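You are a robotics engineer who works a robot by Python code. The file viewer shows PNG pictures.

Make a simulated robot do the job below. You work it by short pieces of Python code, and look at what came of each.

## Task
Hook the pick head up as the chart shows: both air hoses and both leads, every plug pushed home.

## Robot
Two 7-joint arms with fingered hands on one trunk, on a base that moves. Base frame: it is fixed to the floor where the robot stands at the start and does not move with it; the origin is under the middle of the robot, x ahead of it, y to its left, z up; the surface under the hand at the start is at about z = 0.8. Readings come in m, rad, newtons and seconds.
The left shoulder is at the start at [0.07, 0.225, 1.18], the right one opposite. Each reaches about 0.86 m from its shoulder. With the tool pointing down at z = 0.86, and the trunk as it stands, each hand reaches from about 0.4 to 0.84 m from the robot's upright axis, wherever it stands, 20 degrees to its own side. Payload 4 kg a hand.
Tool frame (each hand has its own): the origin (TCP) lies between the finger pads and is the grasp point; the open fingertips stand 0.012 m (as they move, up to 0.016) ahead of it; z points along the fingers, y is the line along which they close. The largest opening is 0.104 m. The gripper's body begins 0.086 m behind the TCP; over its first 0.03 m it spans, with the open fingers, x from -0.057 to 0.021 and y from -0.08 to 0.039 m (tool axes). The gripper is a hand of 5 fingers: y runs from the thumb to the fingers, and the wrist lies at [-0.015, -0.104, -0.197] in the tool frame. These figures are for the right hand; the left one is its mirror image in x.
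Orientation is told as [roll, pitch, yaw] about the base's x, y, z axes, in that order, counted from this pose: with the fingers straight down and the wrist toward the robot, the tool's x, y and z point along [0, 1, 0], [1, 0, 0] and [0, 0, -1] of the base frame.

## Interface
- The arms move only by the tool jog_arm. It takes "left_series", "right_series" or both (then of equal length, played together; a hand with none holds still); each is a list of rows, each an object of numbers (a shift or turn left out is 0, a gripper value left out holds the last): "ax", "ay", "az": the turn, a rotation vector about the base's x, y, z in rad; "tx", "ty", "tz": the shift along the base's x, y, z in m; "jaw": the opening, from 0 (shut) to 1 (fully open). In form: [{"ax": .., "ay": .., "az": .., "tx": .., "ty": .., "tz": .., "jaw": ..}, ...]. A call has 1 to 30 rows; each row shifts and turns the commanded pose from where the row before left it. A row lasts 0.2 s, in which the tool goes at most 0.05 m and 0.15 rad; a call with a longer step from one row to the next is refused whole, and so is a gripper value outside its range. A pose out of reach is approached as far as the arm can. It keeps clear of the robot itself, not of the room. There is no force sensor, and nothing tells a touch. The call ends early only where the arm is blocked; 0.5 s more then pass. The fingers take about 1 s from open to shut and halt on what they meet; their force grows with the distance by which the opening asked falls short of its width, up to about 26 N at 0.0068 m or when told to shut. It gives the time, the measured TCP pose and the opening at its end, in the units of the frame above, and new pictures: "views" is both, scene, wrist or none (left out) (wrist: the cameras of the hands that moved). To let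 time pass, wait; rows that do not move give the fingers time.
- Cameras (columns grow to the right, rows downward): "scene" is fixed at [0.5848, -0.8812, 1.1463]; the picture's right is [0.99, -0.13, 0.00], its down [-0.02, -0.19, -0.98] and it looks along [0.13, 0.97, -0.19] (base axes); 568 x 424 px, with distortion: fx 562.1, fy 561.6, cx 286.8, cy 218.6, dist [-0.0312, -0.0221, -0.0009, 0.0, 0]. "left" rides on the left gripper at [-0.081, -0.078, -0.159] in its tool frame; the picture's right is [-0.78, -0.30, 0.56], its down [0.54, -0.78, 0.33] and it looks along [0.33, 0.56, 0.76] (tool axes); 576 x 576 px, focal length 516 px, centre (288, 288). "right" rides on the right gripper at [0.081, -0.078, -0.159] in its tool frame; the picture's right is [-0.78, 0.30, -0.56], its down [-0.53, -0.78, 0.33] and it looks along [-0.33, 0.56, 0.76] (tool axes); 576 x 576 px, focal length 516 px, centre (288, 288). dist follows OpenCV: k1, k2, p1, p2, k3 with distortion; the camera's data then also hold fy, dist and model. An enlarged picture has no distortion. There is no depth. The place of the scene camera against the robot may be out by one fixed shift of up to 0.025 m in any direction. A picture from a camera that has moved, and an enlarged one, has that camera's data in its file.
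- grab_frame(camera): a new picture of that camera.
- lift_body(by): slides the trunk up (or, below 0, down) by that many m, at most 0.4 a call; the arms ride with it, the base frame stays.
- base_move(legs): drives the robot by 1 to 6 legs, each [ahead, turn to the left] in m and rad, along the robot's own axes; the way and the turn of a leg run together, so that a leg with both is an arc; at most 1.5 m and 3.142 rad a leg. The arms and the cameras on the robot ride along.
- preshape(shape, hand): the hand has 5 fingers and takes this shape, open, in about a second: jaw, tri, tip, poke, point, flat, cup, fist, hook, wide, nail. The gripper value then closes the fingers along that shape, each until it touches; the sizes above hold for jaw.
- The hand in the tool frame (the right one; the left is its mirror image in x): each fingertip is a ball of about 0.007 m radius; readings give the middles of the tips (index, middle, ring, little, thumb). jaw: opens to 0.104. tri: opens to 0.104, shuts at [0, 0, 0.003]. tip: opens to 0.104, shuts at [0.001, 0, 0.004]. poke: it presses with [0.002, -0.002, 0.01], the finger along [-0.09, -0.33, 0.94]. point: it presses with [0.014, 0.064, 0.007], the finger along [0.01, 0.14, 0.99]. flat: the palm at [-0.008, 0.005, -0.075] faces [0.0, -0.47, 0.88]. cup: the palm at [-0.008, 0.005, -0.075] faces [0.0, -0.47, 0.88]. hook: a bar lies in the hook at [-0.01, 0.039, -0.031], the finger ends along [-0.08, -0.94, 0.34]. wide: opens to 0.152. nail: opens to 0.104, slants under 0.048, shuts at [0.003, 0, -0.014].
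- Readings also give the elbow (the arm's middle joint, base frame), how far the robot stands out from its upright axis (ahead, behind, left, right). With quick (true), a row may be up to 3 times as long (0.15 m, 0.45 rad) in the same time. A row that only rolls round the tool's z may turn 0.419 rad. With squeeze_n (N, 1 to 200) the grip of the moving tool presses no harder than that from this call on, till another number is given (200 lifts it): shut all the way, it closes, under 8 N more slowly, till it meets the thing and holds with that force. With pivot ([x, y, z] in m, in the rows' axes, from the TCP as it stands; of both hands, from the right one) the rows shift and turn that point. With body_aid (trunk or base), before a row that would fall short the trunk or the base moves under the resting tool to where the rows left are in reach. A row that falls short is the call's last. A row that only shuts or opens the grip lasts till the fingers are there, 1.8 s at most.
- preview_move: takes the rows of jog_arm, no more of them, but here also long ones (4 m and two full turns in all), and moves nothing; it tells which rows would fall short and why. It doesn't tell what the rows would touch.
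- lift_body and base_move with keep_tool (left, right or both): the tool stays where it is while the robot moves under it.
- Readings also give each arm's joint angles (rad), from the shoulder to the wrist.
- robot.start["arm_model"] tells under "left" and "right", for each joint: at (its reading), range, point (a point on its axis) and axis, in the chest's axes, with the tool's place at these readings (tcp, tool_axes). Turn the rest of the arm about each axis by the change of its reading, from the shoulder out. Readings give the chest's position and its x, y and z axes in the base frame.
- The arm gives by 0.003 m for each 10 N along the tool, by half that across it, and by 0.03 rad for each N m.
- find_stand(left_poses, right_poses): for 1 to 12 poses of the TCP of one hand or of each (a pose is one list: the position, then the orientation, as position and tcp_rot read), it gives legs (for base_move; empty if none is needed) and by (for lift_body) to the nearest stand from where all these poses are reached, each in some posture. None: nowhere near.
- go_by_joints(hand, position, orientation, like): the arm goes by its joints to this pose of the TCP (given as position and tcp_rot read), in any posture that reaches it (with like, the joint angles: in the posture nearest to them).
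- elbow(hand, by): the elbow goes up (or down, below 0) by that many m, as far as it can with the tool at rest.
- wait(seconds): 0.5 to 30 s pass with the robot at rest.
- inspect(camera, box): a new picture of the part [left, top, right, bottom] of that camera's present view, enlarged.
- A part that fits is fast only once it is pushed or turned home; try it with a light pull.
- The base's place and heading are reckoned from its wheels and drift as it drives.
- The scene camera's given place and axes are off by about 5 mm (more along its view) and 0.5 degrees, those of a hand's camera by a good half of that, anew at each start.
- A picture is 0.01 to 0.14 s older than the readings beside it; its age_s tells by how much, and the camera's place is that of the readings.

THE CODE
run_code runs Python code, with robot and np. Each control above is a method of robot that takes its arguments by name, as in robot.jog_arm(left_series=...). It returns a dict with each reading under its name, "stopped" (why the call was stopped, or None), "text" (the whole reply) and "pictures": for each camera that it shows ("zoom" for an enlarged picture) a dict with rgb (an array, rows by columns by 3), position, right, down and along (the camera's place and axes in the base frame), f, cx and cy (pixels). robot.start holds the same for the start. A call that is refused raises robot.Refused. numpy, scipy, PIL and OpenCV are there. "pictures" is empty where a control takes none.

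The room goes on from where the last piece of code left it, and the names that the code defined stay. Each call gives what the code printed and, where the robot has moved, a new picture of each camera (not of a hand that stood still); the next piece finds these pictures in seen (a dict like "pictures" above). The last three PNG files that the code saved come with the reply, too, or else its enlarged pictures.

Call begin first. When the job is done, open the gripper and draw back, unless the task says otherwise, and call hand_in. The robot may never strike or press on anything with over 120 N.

Request:
begin()

```text
The code runs in /workdir/runs/start0.
time_s: 0.0
left_position: [0.4581, 0.2918, 1.1707]
left_tcp_rot: [0.0, 0.001, 0.001]
left_grip_width: 0.1036
left_shape: jaw
left_fingertips: [[-0.0059, 0.0575, 0.0027], [0.011, 0.0587, 0.0042], [0.028, 0.0602, -0.0007], [0.0429, 0.0576, -0.0193], [-0.0008, -0.0593, 0.0022]]
left_joint angles: [1.285, 0.995, -0.489, 2.114, 1.276, -1.988, 0.792]
left_elbow: [0.2553, 0.4946, 1.1429]
right_position: [0.561, -0.0946, 1.1051]
right_tcp_rot: [-0.001, 0.0, 0.0]
right_grip_width: 0.1035
right_shape: jaw
right_fingertips: [[0.0058, 0.0585, 0.0018], [-0.0109, 0.0594, 0.0039], [-0.0284, 0.0585, -0.0002], [-0.0429, 0.057, -0.0189], [-0.0003, -0.0585, 0.0018]]
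right_joint angles: [1.515, 0.529, -1.11, 1.834, -2.136, 1.765, -2.033]
right_elbow: [0.366, -0.3779, 1.1712]
trunk travel left (down, up): [-0.675, 0.265]
robot x, y, heading: [-0.0021, -0.0012, -0.0]
stands out: [0.636, 0.27, 0.578, 0.449]
chest position: [0.0011, -0.0003, 1.1801]
chest axes: [[1.0, 0.0, -0.0002], [0.0, 1.0, -0.0001], [0.0002, 0.0001, 1.0]]
at 0 s; pictures: scene, right, left
```

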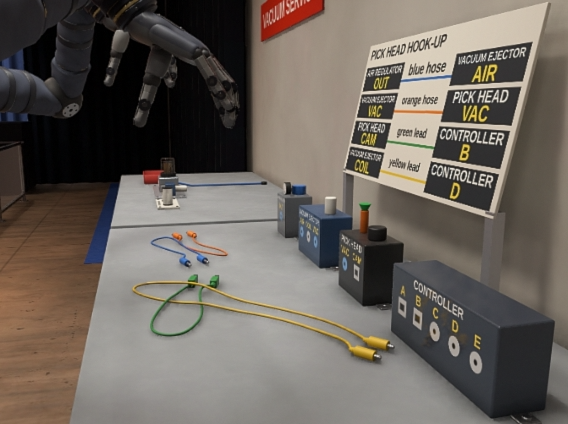

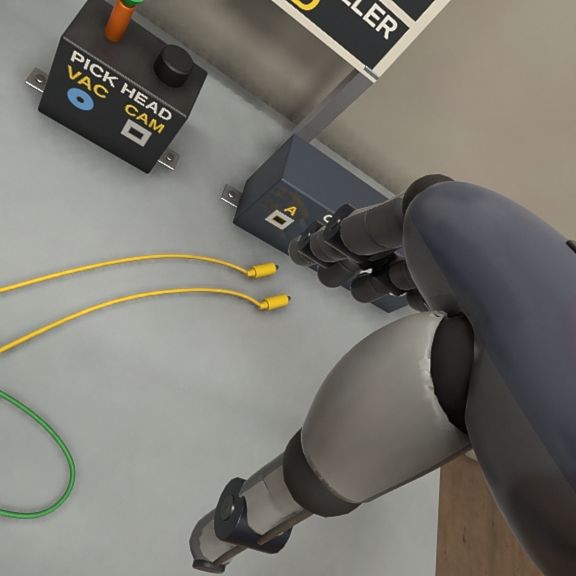

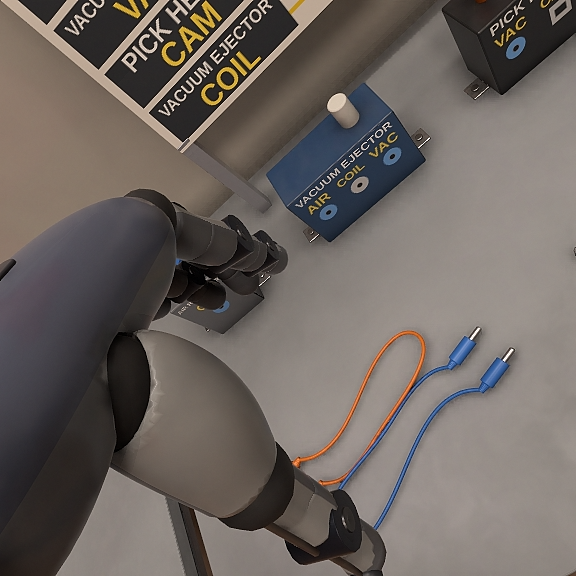

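```python
import numpy as np, cv2, json
from PIL import Image
print(robot.start.keys())
print(json.dumps(robot.start['arm_model'],default=str))
for k,v in robot.start['pictures'].items():
    print(k,{a:b for a,b in v.items() if a!='rgb'})
r=robot.inspect(camera='scene',box=[330,0,568,230])
Image.fromarray(r['pictures']['zoom']['rgb']).save('a.png')
print({a:b for a,b in r['pictures']['zoom'].items() if a!='rgb'}, r['pictures']['zoom']['rgb'].shape)
r=robot.inspect(camera='scene',box=[120,200,300,350])
Image.fromarray(r['pictures']['zoom']['rgb']).save('b.png')
r=robot.inspect(camera='scene',box=[260,170,420,320])
Image.fromarray(r['pictures']['zoom']['rgb']).save('c.png')
```

```text
dict_keys(['stopped', 'text', 'time_s', 'left_position', 'left_tcp_rot', 'left_grip_width', 'left_shape', 'left_fingertips', 'left_joint angles', 'left_elbow', 'right_position', 'right_tcp_rot', 'right_grip_width', 'right_shape', 'right_fingertips', 'right_joint angles', 'right_elbow', 'trunk travel left (down, up)', 'robot x, y, heading', 'stands out', 'chest position', 'chest axes', 'pictures', 'arm_model'])
{"left": {"at": [1.28474, 0.99536, -0.48904, 2.1129, 1.27531, -1.98828, 0.79308], "range": [[-1.15192, 2.96706], [-0.40143, 2.56563], [-2.56563, 2.56563], [0.03491, 2.51327], [-2.86234, 2.86234], [-2.00713, 2.00713], [-3.00197, 3.00197]], "point": [[0.0698, 0.1549, 0.0001], [0.0698, 0.2249, 0.0001], [0.1215, 0.308, -0.0151], [0.2546, 0.4966, -0.0358], [0.2966, 0.4437, 0.0395], [0.353, 0.3063, 0.1891], [0.3862, 0.3063, 0.1452]], "axis": [[0.0, -1.0, -0.0001], [0.282, -0.0001, 0.9594], [-0.5221, -0.839, 0.1534], [0.5781, -0.4804, -0.6595], [-0.2677, 0.6519, -0.7095], [-0.569, -0.7012, -0.4296], [-0.6022, -0.0004, 0.7983]], "slides": [false, false, false, false, false, false, false], "tcp":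 [0.4576, 0.2914, -0.0081], "tool_axes": [[0.0002, 1.0, 0.0006], [1.0, -0.0002, 0.0005], [0.0005, 0.0006, -1.0]]}, "right": {"at": [1.51529, 0.52831, -1.11073, 1.83486, -2.13576, 1.76366, -2.03261], "range": [[-1.15192, 2.96706], [-0.40143, 2.56563], [-2.56563, 2.56563], [0.03491, 2.51327], [-2.86234, 2.86234], [-2.00713, 2.00713], [-3.00197, 3.00197]], "point": [[0.0698, -0.1551, 0.0001], [0.0698, -0.2251, 0.0001], [0.1551, -0.275, -0.0047], [0.3639, -0.376, -0.0074], [0.4062, -0.2945, 0.0352], [0.4555, -0.1093, 0.123], [0.4886, -0.1093, 0.0791]], "axis": [[0.0, -1.0, -0.0001], [-0.0553, 0.0001, -0.9985], [0.8623, -0.5041, -0.0478], [-0.1739, -0.3836, 0.907], [0.2339, 0.8786, 0.4164], [-0.7148, 0.4457, -0.5389], [0.602, 0.0, -0.7985]], "slides": [false, false, false, false, false, false, false], "tcp": [0.56, -0.0943, -0.0742], "tool_axes": [[0.0001, 1.0, 0.0001], [1.0, -0.0001, 0.0002], [0.0002, 0.0001, -1.0]]}}
scene {'position': array([ 0.5848, -0.8812,  1.1463]), 'right': array([ 0.9911, -0.1332,  0.    ]), 'down': array([-0.0249, -0.1852, -0.9824]), 'along': array([ 0.1309,  0.9736, -0.1869]), 'f': 562.1, 'cx': 286.8, 'cy': 218.6, 'fy': 561.6, 'dist': array([-0.0312, -0.0221, -0.0009,  0.    ,  0.    ]), 'model': 'radial', 'age_s': 0.035}
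right {'position': array([ 0.4826, -0.0146,  1.2653]), 'right': array([ 0.2963, -0.7766,  0.556 ]), 'down': array([-0.7766, -0.5346, -0.333 ]), 'along': array([ 0.5559, -0.3331, -0.7616]), 'f': 516.0, 'cx': 288.0, 'cy': 288.0, 'age_s': 0.045}
left {'position': array([0.3781, 0.2106, 1.3315]), 'right': array([-0.2965, -0.7759, -0.5568]), 'down': array([-0.7772,  0.5349, -0.3316]), 'along': array([ 0.555 ,  0.3344, -0.7616]), 'f': 516.0, 'cx': 288.0, 'cy': 288.0, 'age_s': 0.02}
{'position': array([ 0.5848, -0.8812,  1.1463]), 'right': array([ 0.9911, -0.1332,  0.    ]), 'down': array([-0.0249, -0.1852, -0.9824]), 'along': array([ 0.1309,  0.9736, -0.1869]), 'f': 1012.9, 'cx': 23.8, 'cy': 400.2, 'age_s': 0.035} (421, 568, 3)
at 0 s; pictures: a.png, b.png, c.png
```

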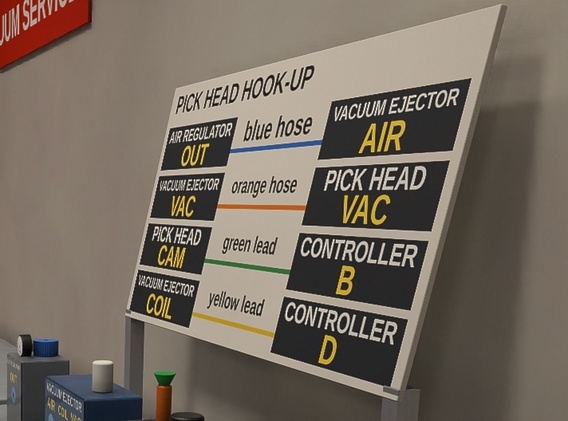

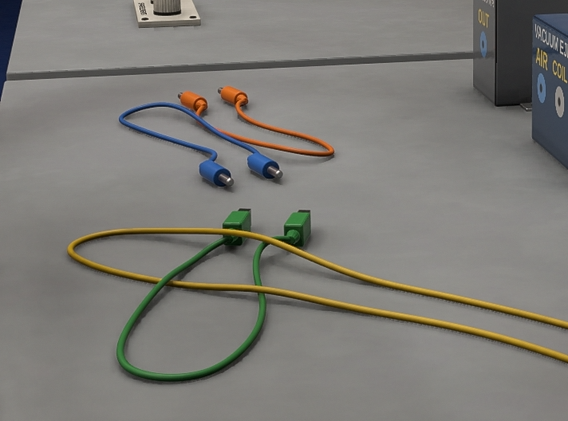

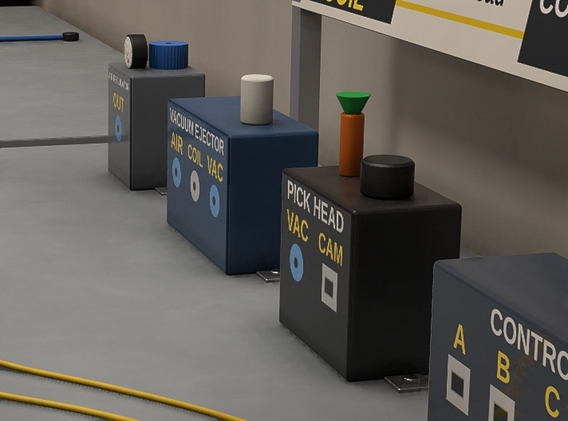

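```python
from scipy.spatial.transform import Rotation as Rot
np.set_printoptions(precision=4,suppress=True,linewidth=160)
def ray(p,u,v):
    if 'dist' in p:
        K=np.array([[p['f'],0,p['cx']],[0,p.get('fy',p['f']),p['cy']],[0,0,1]])
        x,y=cv2.undistortPoints(np.array([[[u,v]]],float),K,np.array(p['dist'],float))[0,0]
    else:
        x,y=(u-p['cx'])/p['f'],(v-p['cy'])/p['f']
    d=np.array(p['along'])+x*np.array(p['right'])+y*np.array(p['down'])
    return np.array(p['position'],float),d/np.linalg.norm(d)
def onz(p,u,v,z):
    o,d=ray(p,u,v); return o+d*(z-o[2])/d[2]
def onplane(p,u,v,P,n):
    o,d=ray(p,u,v); return o+d*np.dot(np.array(P)-o,n)/np.dot(d,n)
def proj(p,X):
    d=np.array(X,float)-p['position']
    x,y=d@p['right']/(d@p['along']),d@p['down']/(d@p['along'])
    if 'dist' in p:
        k=p['dist'];r2=x*x+y*y;s=1+k[0]*r2+k[1]*r2*r2
        x,y=x*s+2*k[2]*x*y,y*s+k[2]*(r2+2*y*y)
    return np.array([p['cx']+p['f']*x,p['cy']+p.get('fy',p['f'])*y])
def tri(obs):
    A=np.zeros((3,3));b=np.zeros(3);rs=[]
    for p,u,v in obs:
        o,d=ray(p,u,v);M=np.eye(3)-np.outer(d,d);A+=M;b+=M@o;rs.append((o,M))
    X=np.linalg.solve(A,b)
    return X,np.array([np.linalg.norm(M@(X-o)) for o,M in rs])
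S0=robot.start['pictures']
sc,R0,L0=S0['scene'],S0['right'],S0['left']
print('PH VAC',tri([(sc,344,265),(R0,80,99),(L0,515,48)]))
print('PH CAM',tri([(sc,356,273),(R0,136,132)]))
print('A',tri([(sc,403,306),(R0,279,219)]))
print('AIR',tri([(sc,308,232),(L0,328,212)]))
print('VAC',tri([(sc,316,240),(L0,392,156)]))
print('y1',tri([(sc,376,343),(R0,263,270)]))
print('y2',tri([(sc,363,353),(R0,275,302)]))
print('b1',tri([(sc,202,259),(L0,462,351)]))
print('b2',tri([(sc,185,261),(L0,495,373)]))
for n,(u,v) in dict(g1=(193,280),g2=(214,280),o1=(177,236),o2=(192,234)).items(): print(n,onz(sc,u,v,0.81))
for uv in [(70,423),(110,228),(121,176),(250,172)]: print(uv,onz(sc,*uv,0.8))
```

```text
PH VAC (array([0.8116, 0.0686, 0.8713]), array([0.0069, 0.003 , 0.0071]))
PH CAM (array([0.8204, 0.0126, 0.8753]), array([0.0039, 0.0039]))
A (array([ 0.8453, -0.1505,  0.8713]), array([0.0058, 0.0058]))
AIR (array([0.7862, 0.3312, 0.8736]), array([0.0125, 0.0125]))
VAC (array([0.7887, 0.2347, 0.8791]), array([0.0095, 0.0095]))
y1 (array([ 0.8041, -0.1704,  0.8291]), array([0.0019, 0.0019]))
y2 (array([ 0.7783, -0.1977,  0.8282]), array([0.0016, 0.0016]))
b1 (array([0.5587, 0.2794, 0.8405]), array([0.0019, 0.0019]))
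b2 (array([0.5245, 0.2632, 0.842 ]), array([0.0013, 0.0013]))
g1 [0.542  0.2328 0.81  ]
g2 [0.5844 0.2273 0.81  ]
o1 [0.4862 0.6562 0.81  ]
o2 [0.5265 0.6769 0.81  ]
(70, 423) [ 0.4176 -0.2772  0.8   ]
(110, 228) [0.2745 0.8419 0.8   ]
(121, 176) [0.0899 2.2877 0.8   ]
(250, 172) [0.8085 2.3975 0.8   ]
at 0 s; pictures: none, as the robot has not moved
```

```python
R0m=np.array([[0,1,0],[1,0,0],[0,0,-1]],float).T
def Rof(rpy): return Rot.from_euler('xyz',rpy).as_matrix()@R0m
def rpyof(R): return Rot.from_matrix(R@R0m.T).as_euler('xyz')
ST=dict(robot.start)
def upd(r):
    for k,v in r.items():
        if k not in('pictures','text'): ST[k]=v
    if r.get('stopped'): print('STOPPED:',r['stopped'])
    return r
def pose(h): return np.array(ST[h+'_position'],float),Rof(ST[h+'_tcp_rot'])
def mkrows(dp,rv,step=0.04,astep=0.13,jaw=None,n=None):
    dp=np.array(dp,float);rv=np.array(rv,float)
    if n is None: n=max(1,int(np.ceil(max(np.linalg.norm(dp)/step,np.linalg.norm(rv)/astep))))
    rows=[]
    for i in range(n):
        d=dict(zip(('tx','ty','tz','ax','ay','az'),map(float,np.r_[dp/n,rv/n])))
        if jaw is not None: d['jaw']=float(jaw)
        rows.append(d)
    return rows
def delta(h,p,R):
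    p0,Rc=pose(h)
    return (np.zeros(3) if p is None else np.array(p)-p0),(np.zeros(3) if R is None else Rot.from_matrix(R@Rc.T).as_rotvec())
def jog(h,rows,**kw):
    r=None
    for i in range(0,len(rows),30):
        r=upd(robot.jog_arm(**{h+'_series':rows[i:i+30]},**kw))
        if r.get('stopped'): break
    return r
def goto(h,p=None,R=None,step=0.04,astep=0.13,jaw=None,**kw):
    dp,rv=delta(h,p,R)
    r=jog(h,mkrows(dp,rv,step,astep,jaw),**kw)
    e,a=delta(h,p,R)
    if np.linalg.norm(e)>0.003 or np.linalg.norm(a)>0.02: print('goto err',e,a)
    return r
def rel(h,dp=(0,0,0),rv=(0,0,0),step=0.04,astep=0.13,jaw=None,**kw):
    return jog(h,mkrows(dp,rv,step,astep,jaw),**kw)
def prev(h,*poses):
    p0,Rc=pose(h);rows=[]
    for p,R in poses:
        rows+=mkrows(np.array(p)-p0,Rot.from_matrix(R@Rc.T).as_rotvec(),step=0.12,astep=0.35);p0,Rc=np.array(p),R
    r=robot.preview_move(**{h+'_series':rows})
    return r
def save(p,name,scale=1):
    im=Image.fromarray(p['rgb'] if isinstance(p,dict) else p)
    if scale!=1: im=im.resize((int(im.width*scale),int(im.height*scale)),Image.LANCZOS)
    im.save(name)
for sh in ('tip','nail','tri'):
    r=upd(robot.preshape(shape=sh,hand='right'))
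    print(sh,r['right_grip_width'],r['right_fingertips'])
    r=rel('right',jaw=0.16)
    print(sh,r['right_grip_width'],r['right_fingertips'])
    save(robot.grab_frame(camera='right')['pictures']['right'],sh+'.png')
print(r['text'])
```

```text
tip 0.1025 [[0.0008, 0.0572, 0.0031], [-0.008, -0.0048, -0.0424], [-0.0251, -0.0073, -0.0523], [-0.0368, -0.0079, -0.055], [-0.0003, -0.0585, 0.0018]]
tip 0.015 [[0.0013, 0.0114, 0.0029], [-0.0087, -0.0041, -0.0478], [-0.0257, -0.0072, -0.0557], [-0.0362, -0.0077, -0.063], [0.0003, -0.0125, 0.0022]]
nail 0.099 [[-0.0002, 0.0581, 0.0021], [-0.009, -0.0037, -0.0475], [-0.0255, -0.007, -0.0543], [-0.0375, -0.0083, -0.062], [0.0, -0.0585, 0.0021]]
nail 0.0171 [[0.002, 0.0158, -0.0139], [-0.009, -0.0037, -0.0475], [-0.0255, -0.007, -0.0543], [-0.0363, -0.0081, -0.0622], [0.0027, -0.015, -0.0156]]
tri 0.0994 [[0.0078, 0.0566, 0.0032], [-0.0088, 0.0538, 0.0043], [-0.0255, -0.007, -0.0543], [-0.0364, -0.008, -0.0615], [0.0022, -0.0582, 0.0021]]
tri 0.0174 [[0.0081, 0.0151, 0.0048], [-0.0087, 0.0147, 0.0025], [-0.0255, -0.007, -0.0543], [-0.0367, -0.0078, -0.0623], [-0.0005, -0.0158, 0.0028]]
time_s: 9.3
left_position: [0.4581, 0.2918, 1.1707]
left_tcp_rot: [0.0, 0.001, 0.001]
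left_grip_width: 0.1036
left_shape: jaw
left_fingertips: [[-0.0059, 0.0575, 0.0027], [0.011, 0.0587, 0.0042], [0.028, 0.0602, -0.0007], [0.0429, 0.0576, -0.0193], [-0.0008, -0.0593, 0.0022]]
left_joint angles: [1.285, 0.995, -0.489, 2.114, 1.276, -1.988, 0.792]
left_elbow: [0.2553, 0.4946, 1.1429]
right_position: [0.561, -0.0946, 1.1052]
right_tcp_rot: [-0.001, 0.0, 0.0]
right_grip_width: 0.0174
right_shape: tri
right_fingertips: [[0.0081, 0.0151, 0.0048], [-0.0087, 0.0147, 0.0025], [-0.0255, -0.007, -0.0543], [-0.0367, -0.0078, -0.0623], [-0.0005, -0.0158, 0.0028]]
right_joint angles: [1.515, 0.529, -1.11, 1.834, -2.136, 1.763, -2.033]
right_elbow: [0.366, -0.3779, 1.1712]
right joints allow a turn about the tool's z of: [2.269, -0.873]
trunk travel left (down, up): [-0.675, 0.265]
robot x, y, heading: [-0.0021, -0.0012, -0.0]
stands out: [0.615, 0.27, 0.578, 0.449]
chest position: [0.0011, -0.0003, 1.1801]
chest axes: [[1.0, 0.0, -0.0002], [0.0, 1.0, -0.0001], [0.0002, 0.0001, 1.0]]
at 9 s; pictures: scene, right, tip.png, nail.png, tri.png
```

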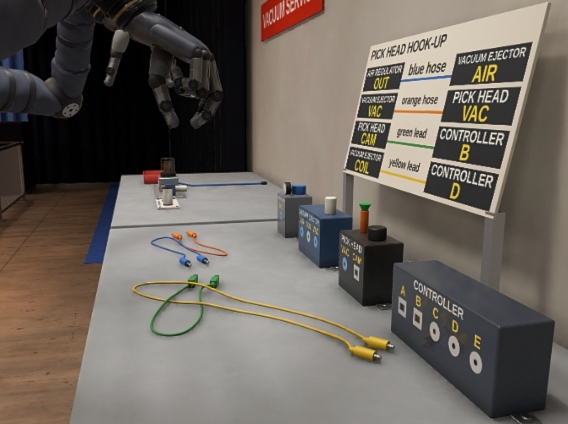

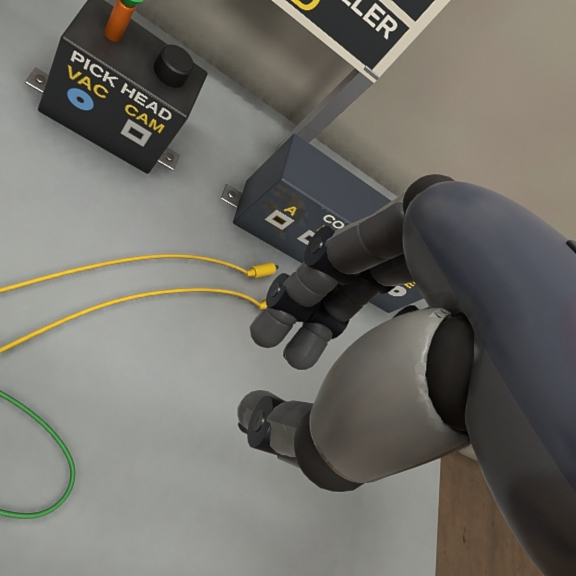

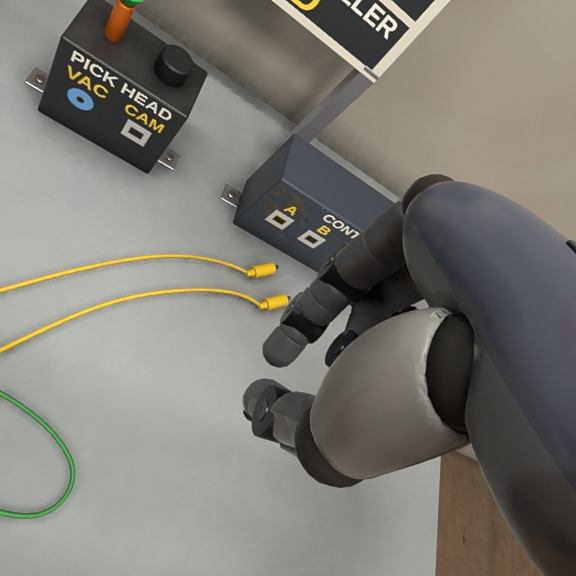

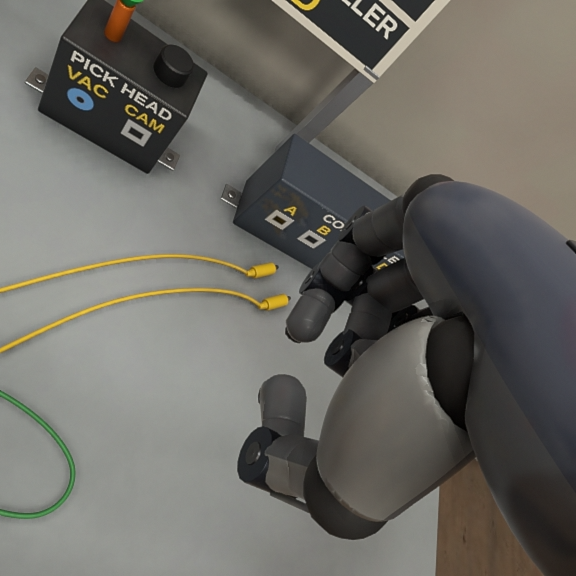

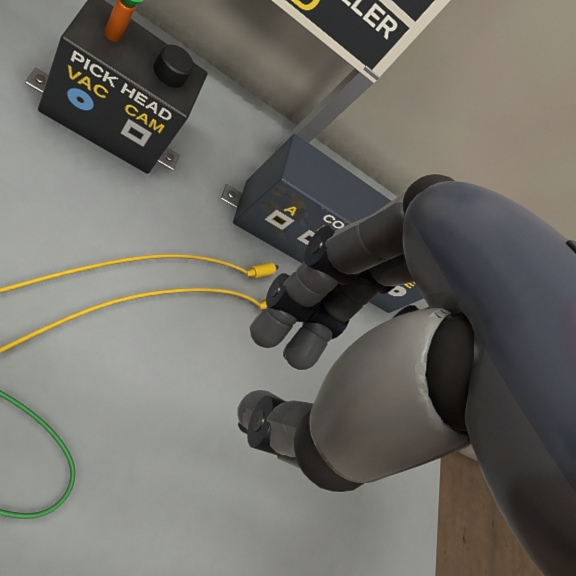

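```python
print('chart BR',tri([(sc,493,213),(R0,377,80)]))
print('chart BL',tri([(sc,343,170),(L0,181,151)]))
EXT={}
for h in ('left','right'):
    p=S0[h];P=np.array(robot.start[h+'_position']);R=Rof(robot.start[h+'_tcp_rot'])
    EXT[h]=(R.T@(p['position']-P),R.T@np.c_[p['right'],p['down'],p['along']])
    print(h,EXT[h])
PICS=[]
def shot(h,name=None):
    r=robot.grab_frame(camera=h);p=dict(r['pictures'][h]);p['cam']=h
    if h!='scene': p['tcp']=pose(h)
    PICS.append(p);p['i']=len(PICS)-1
    if name: save(p,name)
    return p
r=robot.grab_frame(camera='left');print(r.keys())
upd(robot.preshape(shape='tri',hand='left'))
rel('left',jaw=0.3)
shot('right');shot('left');shot('scene')
r=prev('right',([0.62,-0.25,1.05],Rof([0,-0.3,0])));print(r['text'])
r=prev('left',([0.55,0.42,1.05],Rof([0,-0.3,0])));print(r['text'])
```

```text
chart BR (array([ 0.9717, -0.1478,  0.9961]), array([0.0116, 0.0116]))
chart BL (array([0.8885, 0.4261, 1.    ]), array([0.0122, 0.0122]))
left (array([-0.0811, -0.0802, -0.1607]), array([[-0.7756,  0.5357,  0.3338],
       [-0.2967, -0.7763,  0.5561],
       [ 0.5571,  0.3324,  0.761 ]]))
right (array([ 0.0798, -0.0784, -0.1603]), array([[-0.7772, -0.5343, -0.3323],
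       [ 0.2963, -0.7766,  0.5559],
       [-0.5552,  0.3335,  0.7619]]))
dict_keys(['stopped', 'text', 'taken', 'pictures'])
every row is in reach
right fingertips at the last pose, as now bent (base frame): [[0.635, -0.242, 1.051], [0.636, -0.259, 1.051], [0.596, -0.275, 1.101], [0.594, -0.287, 1.106], [0.605, -0.25, 1.043]]
every row is in reach
left fingertips at the last pose, as now bent (base frame): [[0.571, 0.412, 1.053], [0.571, 0.429, 1.053], [0.527, 0.445, 1.102], [0.524, 0.456, 1.108], [0.531, 0.42, 1.042]]
at 12 s; pictures: scene, left
```

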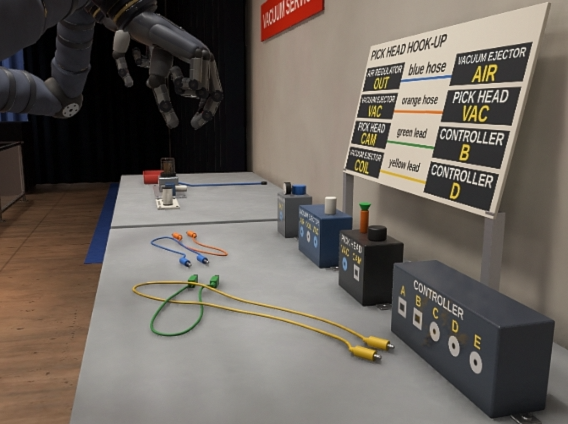

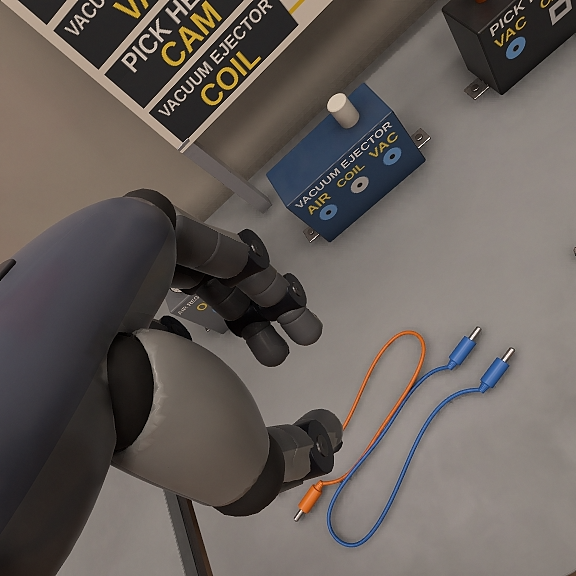

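```python
from scipy.optimize import least_squares
AM=robot.start['arm_model']
def fk(h,q,full=False):
    m=AM[h];R=np.eye(3);t=np.zeros(3);pts=[]
    for i in range(7):
        a=np.array(m['axis'][i]);a=a/np.linalg.norm(a);p=np.array(m['point'][i])
        pts.append(R@p+t)
        Ri=Rot.from_rotvec(a*(q[i]-m['at'][i])).as_matrix()
        t=R@(p-Ri@p)+t;R=R@Ri
    P=R@np.array(m['tcp'])+t;Rt=R@np.array(m['tool_axes']).T
    return (P,Rt,pts) if full else (P,Rt)
def chest():
    return np.array(ST['chest position']),np.array(ST['chest axes']).T
def ik(h,p,R,q0=None,ch=None,margin=0.03):
    c,C=ch if ch is not None else chest()
    pl=C.T@(np.array(p)-c);Rl=C.T@R
    rg=np.array(AM[h]['range']);lo,hi=rg[:,0]+margin,rg[:,1]-margin
    if q0 is None:q0=np.array(ST[h+'_joint angles'])
    q0=np.clip(q0,lo+1e-3,hi-1e-3)
    def f(q):
        P,Rt=fk(h,q);return np.r_[(P-pl),0.2*Rot.from_matrix(Rt@Rl.T).as_rotvec(),0.001*(q-q0)]
    s=least_squares(f,q0,bounds=(lo,hi),max_nfev=60)
    return s.x,np.linalg.norm(s.fun[:6]),C@fk(h,s.x,True)[2][3]+c
def Rgrip(h,yaw,pitch=0.0,roll=0.0):
    # plug axis heading yaw; index side leads; pitch>0 leans the hand back from the plug's tip
    a=np.array([np.cos(yaw),np.sin(yaw),0]);up=np.array([0,0,1.])
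    z=-up*np.cos(pitch)+a*np.sin(pitch);xx=a*np.cos(pitch)+up*np.sin(pitch)
    x=xx if h=='right' else -xx
    R=np.c_[x,np.cross(z,x),z]
    return Rot.from_rotvec(a*roll).as_matrix()@R
for h,p in [('right',[0.85,-0.28,0.87]),('right',[0.80,0.07,0.87]),('left',[0.80,0.07,0.87]),('left',[0.78,0.28,0.87]),('left',[0.75,0.52,0.87])]:
    for dx,dz in [(0,0),(0.12,0),(0.12,0.1),(0.2,0.05)]:
        q,e,el=ik(h,p,Rgrip(h,0.127,0.15),ch=(np.array([dx,0,1.18+dz]),np.eye(3)))
        print(h,p,dx,dz,q.round(2),round(e,4),el.round(2))
goto('right',[0.62,-0.30,1.02],Rof([0,-0.3,0.0]))
goto('left',[0.55,0.50,1.02],Rof([0,-0.3,0.0]))
shot('right');shot('left');
```

```text
right [0.85, -0.28, 0.87] 0 0 [ 1.38  0.02 -1.5   0.12 -2.37  1.08 -1.34] 0.0661 [ 0.39 -0.21  1.12]
right [0.85, -0.28, 0.87] 0.12 0 [ 1.29  0.25 -1.3   0.69 -2.55  1.56 -1.2 ] 0.0 [ 0.5  -0.29  1.1 ]
right [0.85, -0.28, 0.87] 0.12 0.1 [ 1.21  0.   -1.42  0.14 -2.48  1.2  -1.25] 0.0008 [ 0.5  -0.21  1.17]
right [0.85, -0.28, 0.87] 0.2 0.05 [ 1.09  0.48 -1.25  1.2  -2.62  1.72 -1.  ] 0.0 [ 0.54 -0.36  1.09]
right [0.8, 0.07, 0.87] 0 0 [ 1.37 -0.37 -1.57  0.25 -2.34  1.27 -0.94] 0.1021 [ 0.36 -0.09  1.12]
right [0.8, 0.07, 0.87] 0.12 0 [ 1.36 -0.37 -1.57  0.45 -2.31  1.62 -0.81] 0.038 [ 0.48 -0.09  1.12]
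right [0.8, 0.07, 0.87] 0.12 0.1 [ 1.18 -0.37 -1.57  0.39 -2.43  1.43 -0.77] 0.053 [ 0.47 -0.09  1.17]
right [0.8, 0.07, 0.87] 0.2 0.05 [ 1.23 -0.37 -1.57  0.59 -2.37  1.76 -0.66] 0.0094 [ 0.55 -0.09  1.13]
left [0.8, 0.07, 0.87] 0 0 [ 1.33 -0.32 -0.42  0.13 -0.3  -1.38  2.15] 0.0785 [0.38 0.11 1.12]
left [0.8, 0.07, 0.87] 0.12 0 [ 1.35 -0.36 -1.21  0.13  0.51 -1.68  2.25] 0.0042 [0.49 0.09 1.12]
left [0.8, 0.07, 0.87] 0.12 0.1 [ 1.17 -0.35 -1.03  0.12  0.26 -1.5   2.32] 0.0215 [0.47 0.1  1.17]
left [0.8, 0.07, 0.87] 0.2 0.05 [ 0.77 -0.36 -0.34  0.94 -0.67 -1.98  2.03] 0.0 [0.5  0.1  1.02]
left [0.78, 0.28, 0.87] 0 0 [ 1.34 -0.03 -0.66  0.13 -0.03 -1.37  1.95] 0.0346 [0.39 0.2  1.12]
left [0.78, 0.28, 0.87] 0.12 0 [ 1.09  0.34 -0.99  1.05  0.36 -1.94  2.15] 0.0 [0.48 0.32 1.04]
left [0.78, 0.28, 0.87] 0.12 0.1 [ 1.    0.26 -1.04  0.82  0.33 -1.7   2.21] 0.0 [0.47 0.29 1.11]
left [0.78, 0.28, 0.87] 0.2 0.05 [ 0.99  0.54 -1.18  1.42  0.55 -1.98  2.43] 0.0 [0.52 0.38 1.08]
left [0.75, 0.52, 0.87] 0 0 [ 1.34  0.33 -0.88  0.13  0.26 -1.16  1.69] 0.0316 [0.38 0.32 1.12]
left [0.75, 0.52, 0.87] 0.12 0 [ 1.    0.75 -0.85  1.05  0.4  -1.66  1.84] 0.0 [0.41 0.44 1.06]
left [0.75, 0.52, 0.87] 0.12 0.1 [ 0.92  0.65 -0.9   0.83  0.37 -1.43  1.91] 0.0 [0.41 0.41 1.13]
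left [0.75, 0.52, 0.87] 0.2 0.05 [ 0.69  0.92 -0.74  1.41  0.43 -1.69  1.99] 0.0 [0.42 0.48 1.08]
at 16 s; pictures: scene, right, left
```

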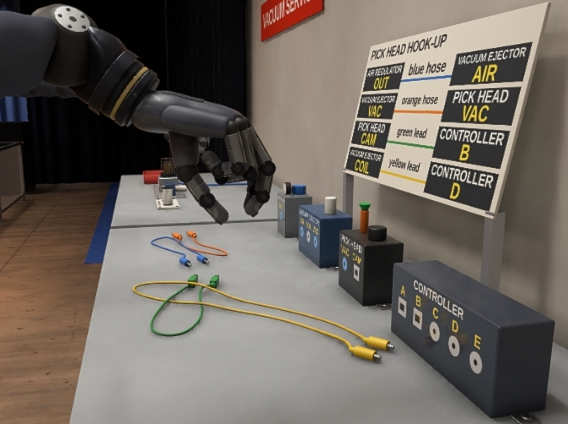

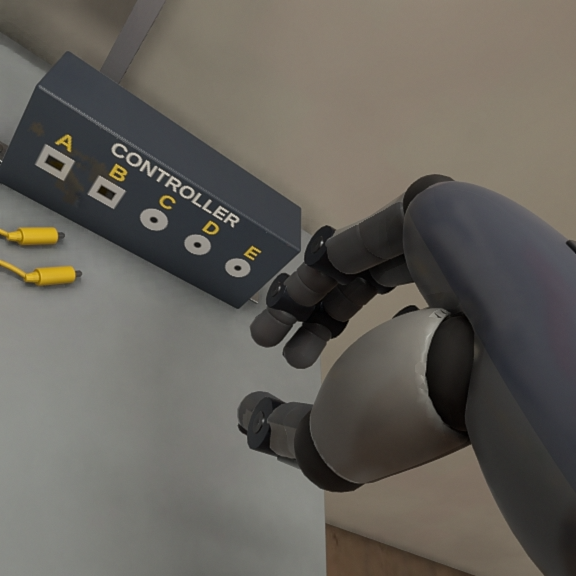

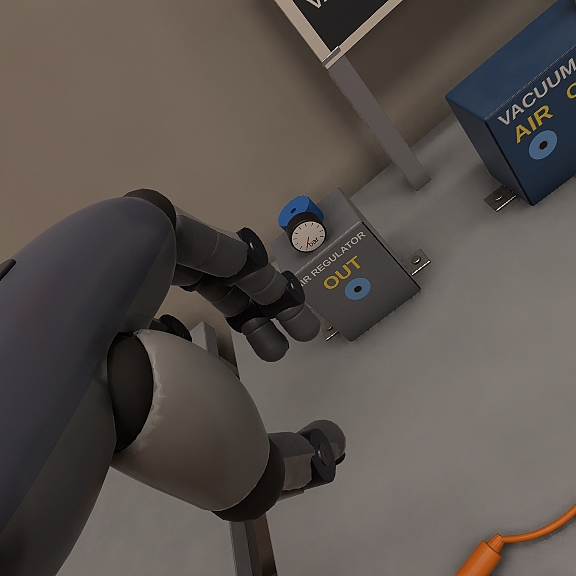

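```python
for h,p,rpy in [('right',[0.33,-0.2,1.02],[0,0.55,0.0]),('right',[0.35,-0.25,1.0],[0,0.5,-0.4]),('left',[0.33,0.25,1.02],[0,0.55,0.0])]:
    q,e,el=ik(h,p,Rof(rpy));print(q.round(2),e,el)
    print(prev(h,(p,Rof(rpy)))['text'])
```

```text
[ 1.42  1.03 -1.15  2.36 -1.51  1.81 -1.83] 8.121280808312574e-06 [ 0.2547 -0.5007  1.1595]
every row is in reach
right fingertips at the last pose, as now bent (base frame): [[0.34, -0.192, 1.009], [0.341, -0.209, 1.009], [0.352, -0.224, 1.071], [0.354, -0.236, 1.077], [0.314, -0.199, 1.026]]
[ 1.31  1.21 -1.11  2.36 -1.63  1.78 -1.64] 8.460695508826376e-06 [ 0.2003 -0.5299  1.1538]
every row is in reach
right fingertips at the last pose, as now bent (base frame): [[0.363, -0.247, 0.99], [0.357, -0.263, 0.989], [0.358, -0.28, 1.052], [0.355, -0.292, 1.058], [0.335, -0.244, 1.005]]
[ 1.16  1.17 -0.85  2.35  1.61 -1.88  1.11] 1.6694376769012917e-05 [0.2056 0.5213 1.1349]
every row is in reach
left fingertips at the last pose, as now bent (base frame): [[0.347, 0.244, 1.006], [0.347, 0.26, 1.006], [0.352, 0.276, 1.072], [0.355, 0.287, 1.079], [0.309, 0.251, 1.031]]
at 16 s; pictures: scene
```

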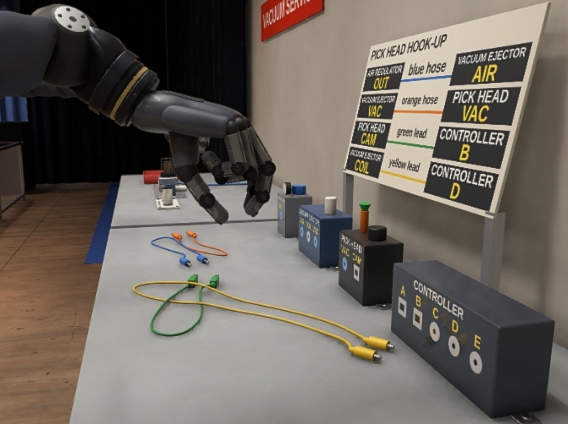

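```python
goto('right',[0.28,-0.2,1.02],Rof([0,0.7,0.0]))
goto('left',[0.28,0.28,1.02],Rof([0,0.7,0.0]))
pr=shot('right');pl=shot('left');
print(pr['position'],pl['position'],ST['stands out'])
```

```text
goto err [ 0.0008 -0.0021  0.0027] [-0.0061  0.003  -0.0069]
[ 0.323  -0.1186  1.1918] [0.3213 0.2013 1.1911] [0.378, 0.27, 0.613, 0.573]
at 20 s; pictures: scene, right, left
```

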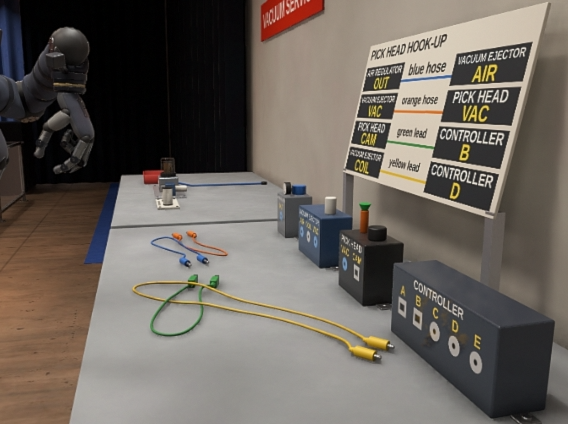

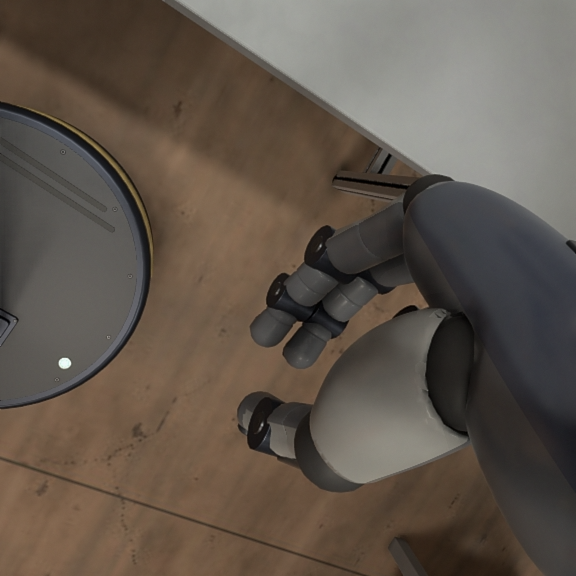

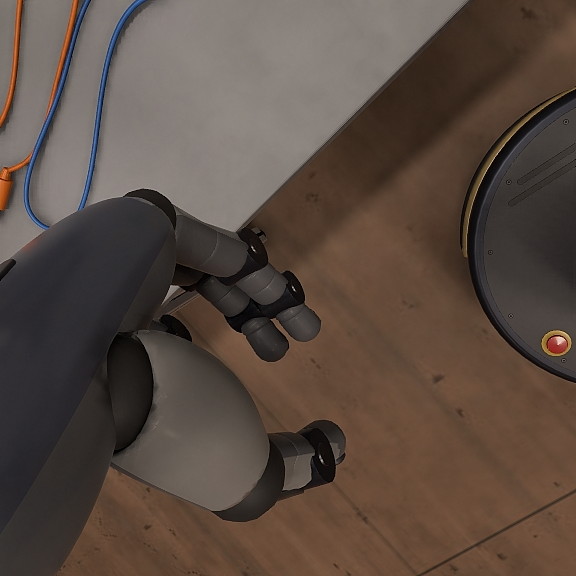

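```python
for uv in [(176,0),(425,172)]: print('edge',onz(pr,*uv,0.82))
for uv in [(470,0),(245,226)]: print('edge',onz(pl,*uv,0.82))
print('leg R',onz(pr,335,180,0.0),'leg L',onz(pl,262,230,0.0), 'other',onz(pr,395,541,0))
for uv in [(152,260),(100,140),(0,407)]: print('base',onz(pr,*uv,0.25),onz(pr,*uv,0.15))
print('column',onz(pr,17,320,0.25))
SK=dict(OUT=[0.75,0.52],AIR=[0.78,0.33],COIL=[0.785,0.285],VAC=[0.79,0.24],PV=[0.81,0.07],CAM=[0.82,0.02],B=[0.85,-0.19],D=[0.86,-0.28])
for (bx,by,bh,dz) in [(0.18,0,0,0.05),(0.18,0,-0.15,0.05),(0.2,-0.05,-0.1,0.05)]:
    print(bx,by,bh,dz)
    ch=(np.array([bx,by,1.18+dz]),Rot.from_euler('z',bh).as_matrix())
    for n,s in SK.items():
        out=[]
        for h in ('left','right'):
            q,e,el=ik(h,[s[0]-0.015,s[1],0.87],Rgrip(h,0.127,0.15),ch=ch,q0=np.array(AM[h]['at']))
            out.append((h,round(e,3),q.round(1)))
        print(n,out)
```

```text
edge [ 0.4071 -0.0749  0.82  ]
edge [ 0.4307 -0.2859  0.82  ]
edge [0.3792 0.1277 0.82  ]
edge [0.3525 0.3346 0.82  ]
leg R [ 0.5137 -0.4786  0.    ] leg L [0.389  0.5996 0.    ] other [-0.2045 -1.2941  0.    ]
base [ 0.1577 -0.213   0.25  ] [ 0.1401 -0.2231  0.15  ]
base [ 0.2801 -0.0318  0.25  ] [ 0.2756 -0.0226  0.15  ]
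base [-0.2171 -0.1433  0.25  ] [-0.2745 -0.1459  0.15  ]
column [-0.0598 -0.084   0.25  ]
0.18 0 0 0.05
OUT [('left', np.float64(0.0), array([ 0.7,  0.9, -0.7,  1.4,  0.4, -1.7,  2. ])), ('right', np.float64(0.284), array([ 1.1, -0.4, -1.6,  1. , -2.4,  1.1, -0.3]))]
AIR [('left', np.float64(0.0), array([ 0.8,  0.6, -0.9,  1.4,  0.3, -2. ,  2.2])), ('right', np.float64(0.159), array([ 1.2, -0.4, -1.6,  0.9, -2.3,  1.4, -0.4]))]
COIL [('left', np.float64(0.0), array([ 1. ,  0.5, -1.1,  1.4,  0.5, -2. ,  2.4])), ('right', np.float64(0.132), array([ 1.2, -0.4, -1.6,  0.9, -2.3,  1.5, -0.4]))]
VAC [('left', np.float64(0.0), array([ 1. ,  0.4, -1.2,  1.3,  0.6, -2. ,  2.5])), ('right', np.float64(0.105), array([ 1.2, -0.4, -1.6,  0.8, -2.3,  1.6, -0.5]))]
PV [('left', np.float64(0.0), array([ 0.9, -0.3, -0.5,  0.8, -0.4, -2. ,  2.1])), ('right', np.float64(0.015), array([ 1.2, -0.4, -1.6,  0.6, -2.4,  1.7, -0.7]))]
CAM [('left', np.float64(0.0), array([ 1.2, -0.3, -1.2,  0.4,  0.4, -1.8,  2.4])), ('right', np.float64(0.0), array([ 1.2, -0.3, -1.4,  0.5, -2.6,  1.8, -0.8]))]
B [('left', np.float64(0.111), array([ 1.3, -0.4, -1.6,  0.6,  0.9, -1.5,  2.7])), ('right', np.float64(0.0), array([ 1.1,  0.3, -1.3,  1.1, -2.6,  1.8, -0.9]))]
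D [('left', np.float64(0.165), array([ 1.3, -0.4, -1.6,  0.7,  0.9, -1.4,  2.8])), ('right', np.float64(0.0), array([ 1.1,  0.4, -1.3,  1.1, -2.6,  1.7, -1. ]))]
0.18 0 -0.15 0.05
OUT [('left', np.float64(0.0), array([ 0.5,  1.2, -0.7,  1.5,  0.6, -1.6,  2.1])), ('right', np.float64(0.323), array([ 1. , -0.4, -1.6,  1.1, -2.5,  1.1, -0.4]))]
AIR [('left', np.float64(0.0), array([ 0.7,  0.8, -0.9,  1.6,  0.5, -2. ,  2.3])), ('right', np.float64(0.197), array([ 1.1, -0.4, -1.6,  1. , -2.4,  1.3, -0.4]))]
COIL [('left', np.float64(0.0), array([ 0.9,  0.8, -1.1,  1.5,  0.6, -2. ,  2.5])), ('right', np.float64(0.169), array([ 1.2, -0.4, -1.6,  1. , -2.4,  1.4, -0.5]))]
VAC [('left', np.float64(0.0), array([ 1. ,  0.7, -1.3,  1.5,  0.7, -2. ,  2.6])), ('right', np.float64(0.142), array([ 1.2, -0.4, -1.6,  1. , -2.4,  1.5, -0.5]))]
PV [('left', np.float64(0.0), array([ 0.7, -0.3, -0.1,  1.1, -0.8, -2. ,  1.9])), ('right', np.float64(0.049), array([ 1.2, -0.4, -1.6,  0.8, -2.4,  1.7, -0.7]))]
CAM [('left', np.float64(0.0), array([ 0.8, -0.3, -0.2,  0.8, -0.7, -2. ,  2.1])), ('right', np.float64(0.028), array([ 1.2, -0.4, -1.6,  0.6, -2.4,  1.7, -0.7]))]
B [('left', np.float64(0.078), array([ 1.3, -0.4, -1.6,  0.4,  0.9, -1.6,  2.7])), ('right', np.float64(0.0), array([ 1.2,  0. , -1.4,  0.8, -2.6,  1.7, -1. ]))]
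D [('left', np.float64(0.131), array([ 1.3, -0.4, -1.6,  0.5,  1. , -1.5,  2.8])), ('right', np.float64(0.0), array([ 1.2,  0.2, -1.3,  0.9, -2.6,  1.6, -1.1]))]
0.2 -0.05 -0.1 0.05
OUT [('left', np.float64(0.0), array([ 0.5,  1.2, -0.7,  1.4,  0.6, -1.5,  2. ])), ('right', np.float64(0.343), array([ 1. , -0.4, -1.6,  1.1, -2.5,  1. , -0.3]))]
AIR [('left', np.float64(0.0), array([ 0.7,  0.8, -0.7,  1.6,  0.4, -1.9,  2.2])), ('right', np.float64(0.213), array([ 1.1, -0.4, -1.6,  1. , -2.4,  1.3, -0.4]))]
COIL [('left', np.float64(0.0), array([ 0.8,  0.8, -0.9,  1.6,  0.5, -2. ,  2.3])), ('right', np.float64(0.184), array([ 1.2, -0.4, -1.6,  1. , -2.4,  1.4, -0.4]))]
VAC [('left', np.float64(0.0), array([ 0.9,  0.7, -1.2,  1.6,  0.6, -2. ,  2.5])), ('right', np.float64(0.156), array([ 1.2, -0.4, -1.6,  1. , -2.4,  1.5, -0.4]))]
PV [('left', np.float64(0.0), array([ 0.6, -0.3, -0.1,  1.3, -0.9, -2. ,  1.8])), ('right', np.float64(0.058), array([ 1.2, -0.4, -1.6,  0.8, -2.4,  1.7, -0.6]))]
CAM [('left', np.float64(0.0), array([ 0.7, -0.3, -0.2,  1.1, -0.8, -2. ,  1.9])), ('right', np.float64(0.034), array([ 1.2, -0.4, -1.6,  0.7, -2.4,  1.7, -0.7]))]
B [('left', np.float64(0.055), array([ 1.3, -0.4, -1.6,  0.5,  0.9, -1.7,  2.7])), ('right', np.float64(0.0), array([ 1.1,  0. , -1.3,  0.9, -2.6,  1.8, -0.9]))]
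D [('left', np.float64(0.107), array([ 1.3, -0.4, -1.6,  0.6,  0.9, -1.6,  2.8])), ('right', np.float64(0.0), array([ 1.1,  0.2, -1.3,  1. , -2.6,  1.7, -1. ]))]
at 20 s; pictures: none, as the robot has not moved
```

```python
p=[0.30,-0.12,1.02];R=Rof([0,1.25,0.0])
q,e,el=ik('right',p,R);print(q,e)
print(prev('right',(p,R))['text'])
goto('left',[0.42,0.35,1.08],Rof([0,0,0]))
goto('right',p,R)
pr=shot('right');print(pr['position'])
```

```text
[ 1.3181  0.6711 -1.2639  1.9461 -1.0934  1.934  -1.7333] 4.354144204222225e-06
every row is in reach
right fingertips at the last pose, as now bent (base frame): [[0.3, -0.113, 1.003], [0.3, -0.13, 1.003], [0.349, -0.146, 1.043], [0.354, -0.158, 1.046], [0.291, -0.121, 1.033]]
goto err [ 0.0006  0.0021 -0.0048] [-0.002 -0.003  0.009]
[ 0.4261 -0.0402  1.1422]
at 24 s; pictures: scene, right, left
```

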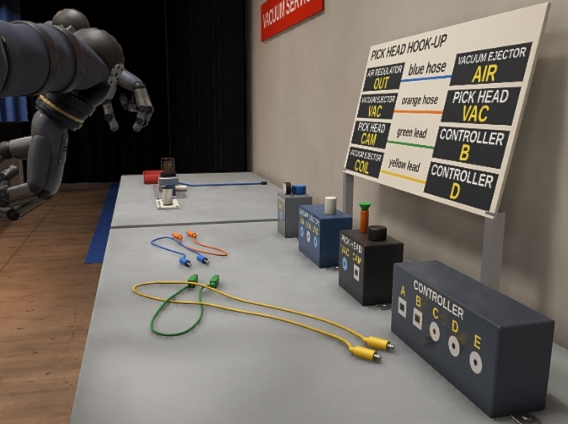

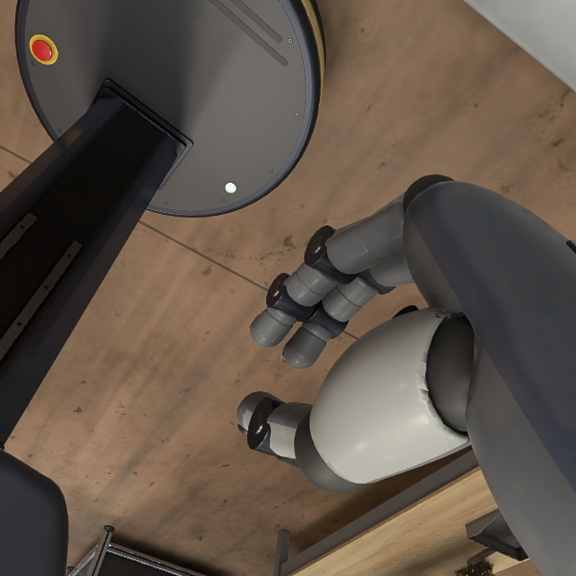

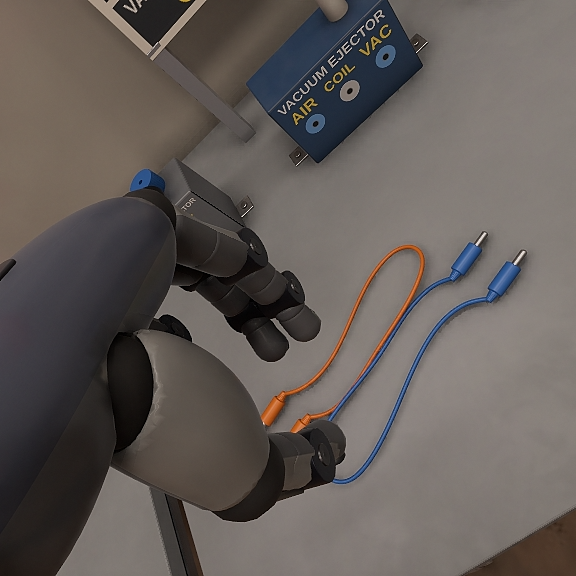

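```python
print('chest bottom',onplane(pr,5,448,[-0.06,0,0],[1,0,0]),onplane(pr,66,500,[0.05,0,0],[1,0,0]))
goto('right',[0.48,-0.1,1.08],Rof([0,0,0]))
pl=shot('left')
print('b1',tri([(pl,469,260),(L0,462,351)]),tri([(pl,484,233),(L0,478,329)]))
print('b2',tri([(pl,503,280),(L0,495,373)]),tri([(pl,524,251),(L0,511,349)]))
PL=dict(b1=([0.555,0.285],-0.95),b2=([0.52,0.265],-0.95),o1=([0.47,0.56],2.1),o2=([0.51,0.58],2.1),g1=([0.54,0.15],1.2),g2=([0.58,0.145],1.2),y1=([0.80,-0.17],-0.95),y2=([0.775,-0.2],-0.95))
def bestik(h,p,R,ch,n=6):
    rng=np.random.default_rng(0);best=None
    q0=np.array(AM[h]['at'])
    for i in range(n):
        q,e,el=ik(h,p,R,ch=ch,q0=q0 if i==0 else q0+rng.normal(0,[.3,.3,.5,.3,1.5,.5,1.5]))
        if best is None or e<best[1]-1e-3: best=(q,e,el,i)
        if e<1e-3:break
    return best
for (bx,by,bh,dz) in [(0.18,0,0,0.08)]:
    ch=(np.array([bx,by,1.18+dz]),Rot.from_euler('z',bh).as_matrix())
    for n,(s,yaw) in PL.items():
        for h in ('left','right'):
            q,e,el,i=bestik(h,[s[0],s[1],0.835],Rgrip(h,yaw,0.15),ch)
            print(n,h,round(e,3),q.round(1),el.round(2),i)
```

```text
chest bottom [-0.06   -0.0766  0.9072] [ 0.05   -0.1211  0.9761]
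goto err [ 0.0016 -0.0022 -0.0015] [ 0.001  0.004 -0.004]
b1 (array([0.5645, 0.2818, 0.8182]), array([0.0005, 0.0005])) (array([0.5747, 0.2578, 0.8246]), array([0.0008, 0.0008]))
b2 (array([0.5318, 0.2668, 0.8156]), array([0.0012, 0.0012])) (array([0.5422, 0.2413, 0.8217]), array([0.0002, 0.0002]))
b1 left 0.0 [ 0.2  1.1 -1.   2.3  0.  -1.4  1.9] [0.29 0.52 1.11] 0
b1 right 0.119 [ 1.  -0.4 -1.6  1.  -1.8  1.6  0.8] [ 0.51 -0.09  1.11] 0
b2 left 0.0 [ 0.1  1.1 -1.1  2.4 -0.1 -1.4  2. ] [0.28 0.51 1.1 ] 0
b2 right 0.101 [ 1.  -0.4 -1.6  1.1 -1.8  1.6  0.9] [ 0.5  -0.09  1.1 ] 0
o1 left 0.0 [ 0.4  1.3 -0.8  1.3  1.6 -1.8 -2.7] [0.31 0.54 1.17] 0
o1 right 0.194 [ 0.7 -0.4 -1.6  1.1 -2.8  0.6 -2. ] [ 0.44 -0.09  1.03] 0
o2 left 0.0 [ 0.6  1.1 -0.8  1.   1.4 -1.9 -2.8] [0.34 0.52 1.14] 0
o2 right 0.211 [ 0.7 -0.4 -1.6  1.1 -2.8  0.6 -1.9] [ 0.45 -0.09  1.03] 0
g1 left 0.0 [ 1.   0.5 -1.6  1.6  1.5 -1.9 -2.2] [0.51 0.35 1.1 ] 2
g1 right 0.0 [ 0.9 -0.2 -1.8  1.6 -2.8  1.8 -0.9] [ 0.5  -0.15  1.06] 0
g2 left 0.0 [ 1.   0.4 -1.6  1.5  1.5 -1.9 -2.3] [0.52 0.33 1.1 ] 2
g2 right 0.0 [ 0.9 -0.1 -1.7  1.6 -2.8  1.7 -1. ] [ 0.51 -0.16  1.06] 0
y1 left 0.023 [ 1.1 -0.4 -1.6  0.6  0.5 -1.2  1.9] [0.51 0.09 1.12] 0
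y1 right 0.019 [ 1.2 -0.2 -1.4  0.1 -2.2  1.7 -0.2] [ 0.55 -0.15  1.15] 0
y2 left 0.032 [ 1.  -0.4 -1.6  0.7  0.4 -1.3  2. ] [0.51 0.09 1.11] 0
y2 right 0.0 [ 1.2 -0.1 -1.2  0.2 -2.3  1.8 -0.2] [ 0.55 -0.18  1.13] 0
at 26 s; pictures: scene, right
```

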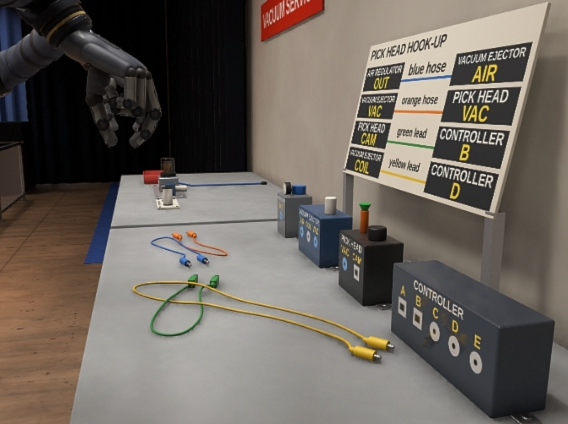

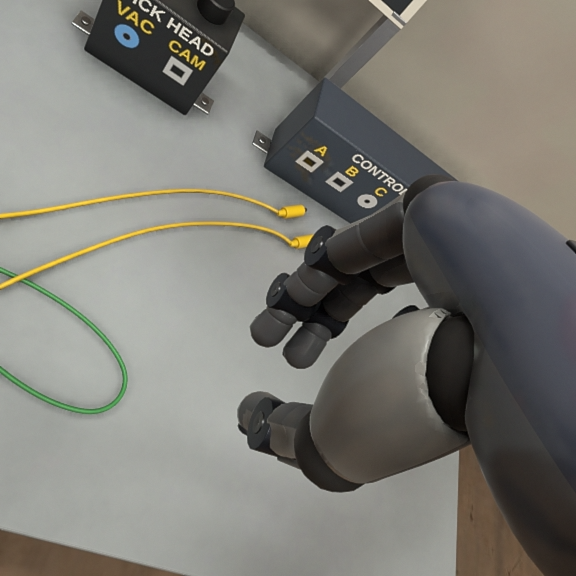

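```python
r=upd(robot.lift_body(by=0.05))
r=upd(robot.base_move(legs=[[0.18,0.0]]))
print(r['text'])
pr=shot('right','a.png');pl=shot('left','b.png')
```

```text
time_s: 29.0
left_position: [0.5991, 0.3475, 1.1346]
left_tcp_rot: [0.002, 0.0, -0.011]
left_grip_width: 0.0302
left_shape: tri
left_fingertips: [[-0.0081, 0.0223, 0.0042], [0.0086, 0.0224, 0.0039], [0.0251, -0.0073, -0.0556], [0.0356, -0.0087, -0.062], [-0.0001, -0.0235, 0.0031]]
left_joint angles: [0.932, 1.566, -0.536, 2.295, 1.405, -1.388, 0.733]
left_elbow: [0.2732, 0.5559, 1.235]
right_position: [0.6596, -0.099, 1.132]
right_tcp_rot: [-0.001, -0.006, 0.003]
right_grip_width: 0.0175
right_shape: tri
right_fingertips: [[0.0081, 0.0151, 0.0048], [-0.0091, 0.0158, 0.0041], [-0.0255, -0.007, -0.0543], [-0.0368, -0.0078, -0.0616], [-0.0005, -0.0158, 0.0028]]
right_joint angles: [1.759, 0.686, -1.433, 2.154, -1.951, 1.628, -1.712]
right_elbow: [0.5168, -0.4202, 1.2833]
trunk travel left (down, up): [-0.725, 0.215]
robot x, y, heading: [0.1844, 0.0025, -0.005]
stands out: [0.531, 0.27, 0.623, 0.485]
chest position: [0.18, 0.0013, 1.2293]
chest axes: [[1.0, -0.0023, 0.0028], [0.0023, 1.0, -0.0002], [-0.0028, 0.0002, 1.0]]
at 29 s; pictures: scene, right, left, a.png, b.png
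```

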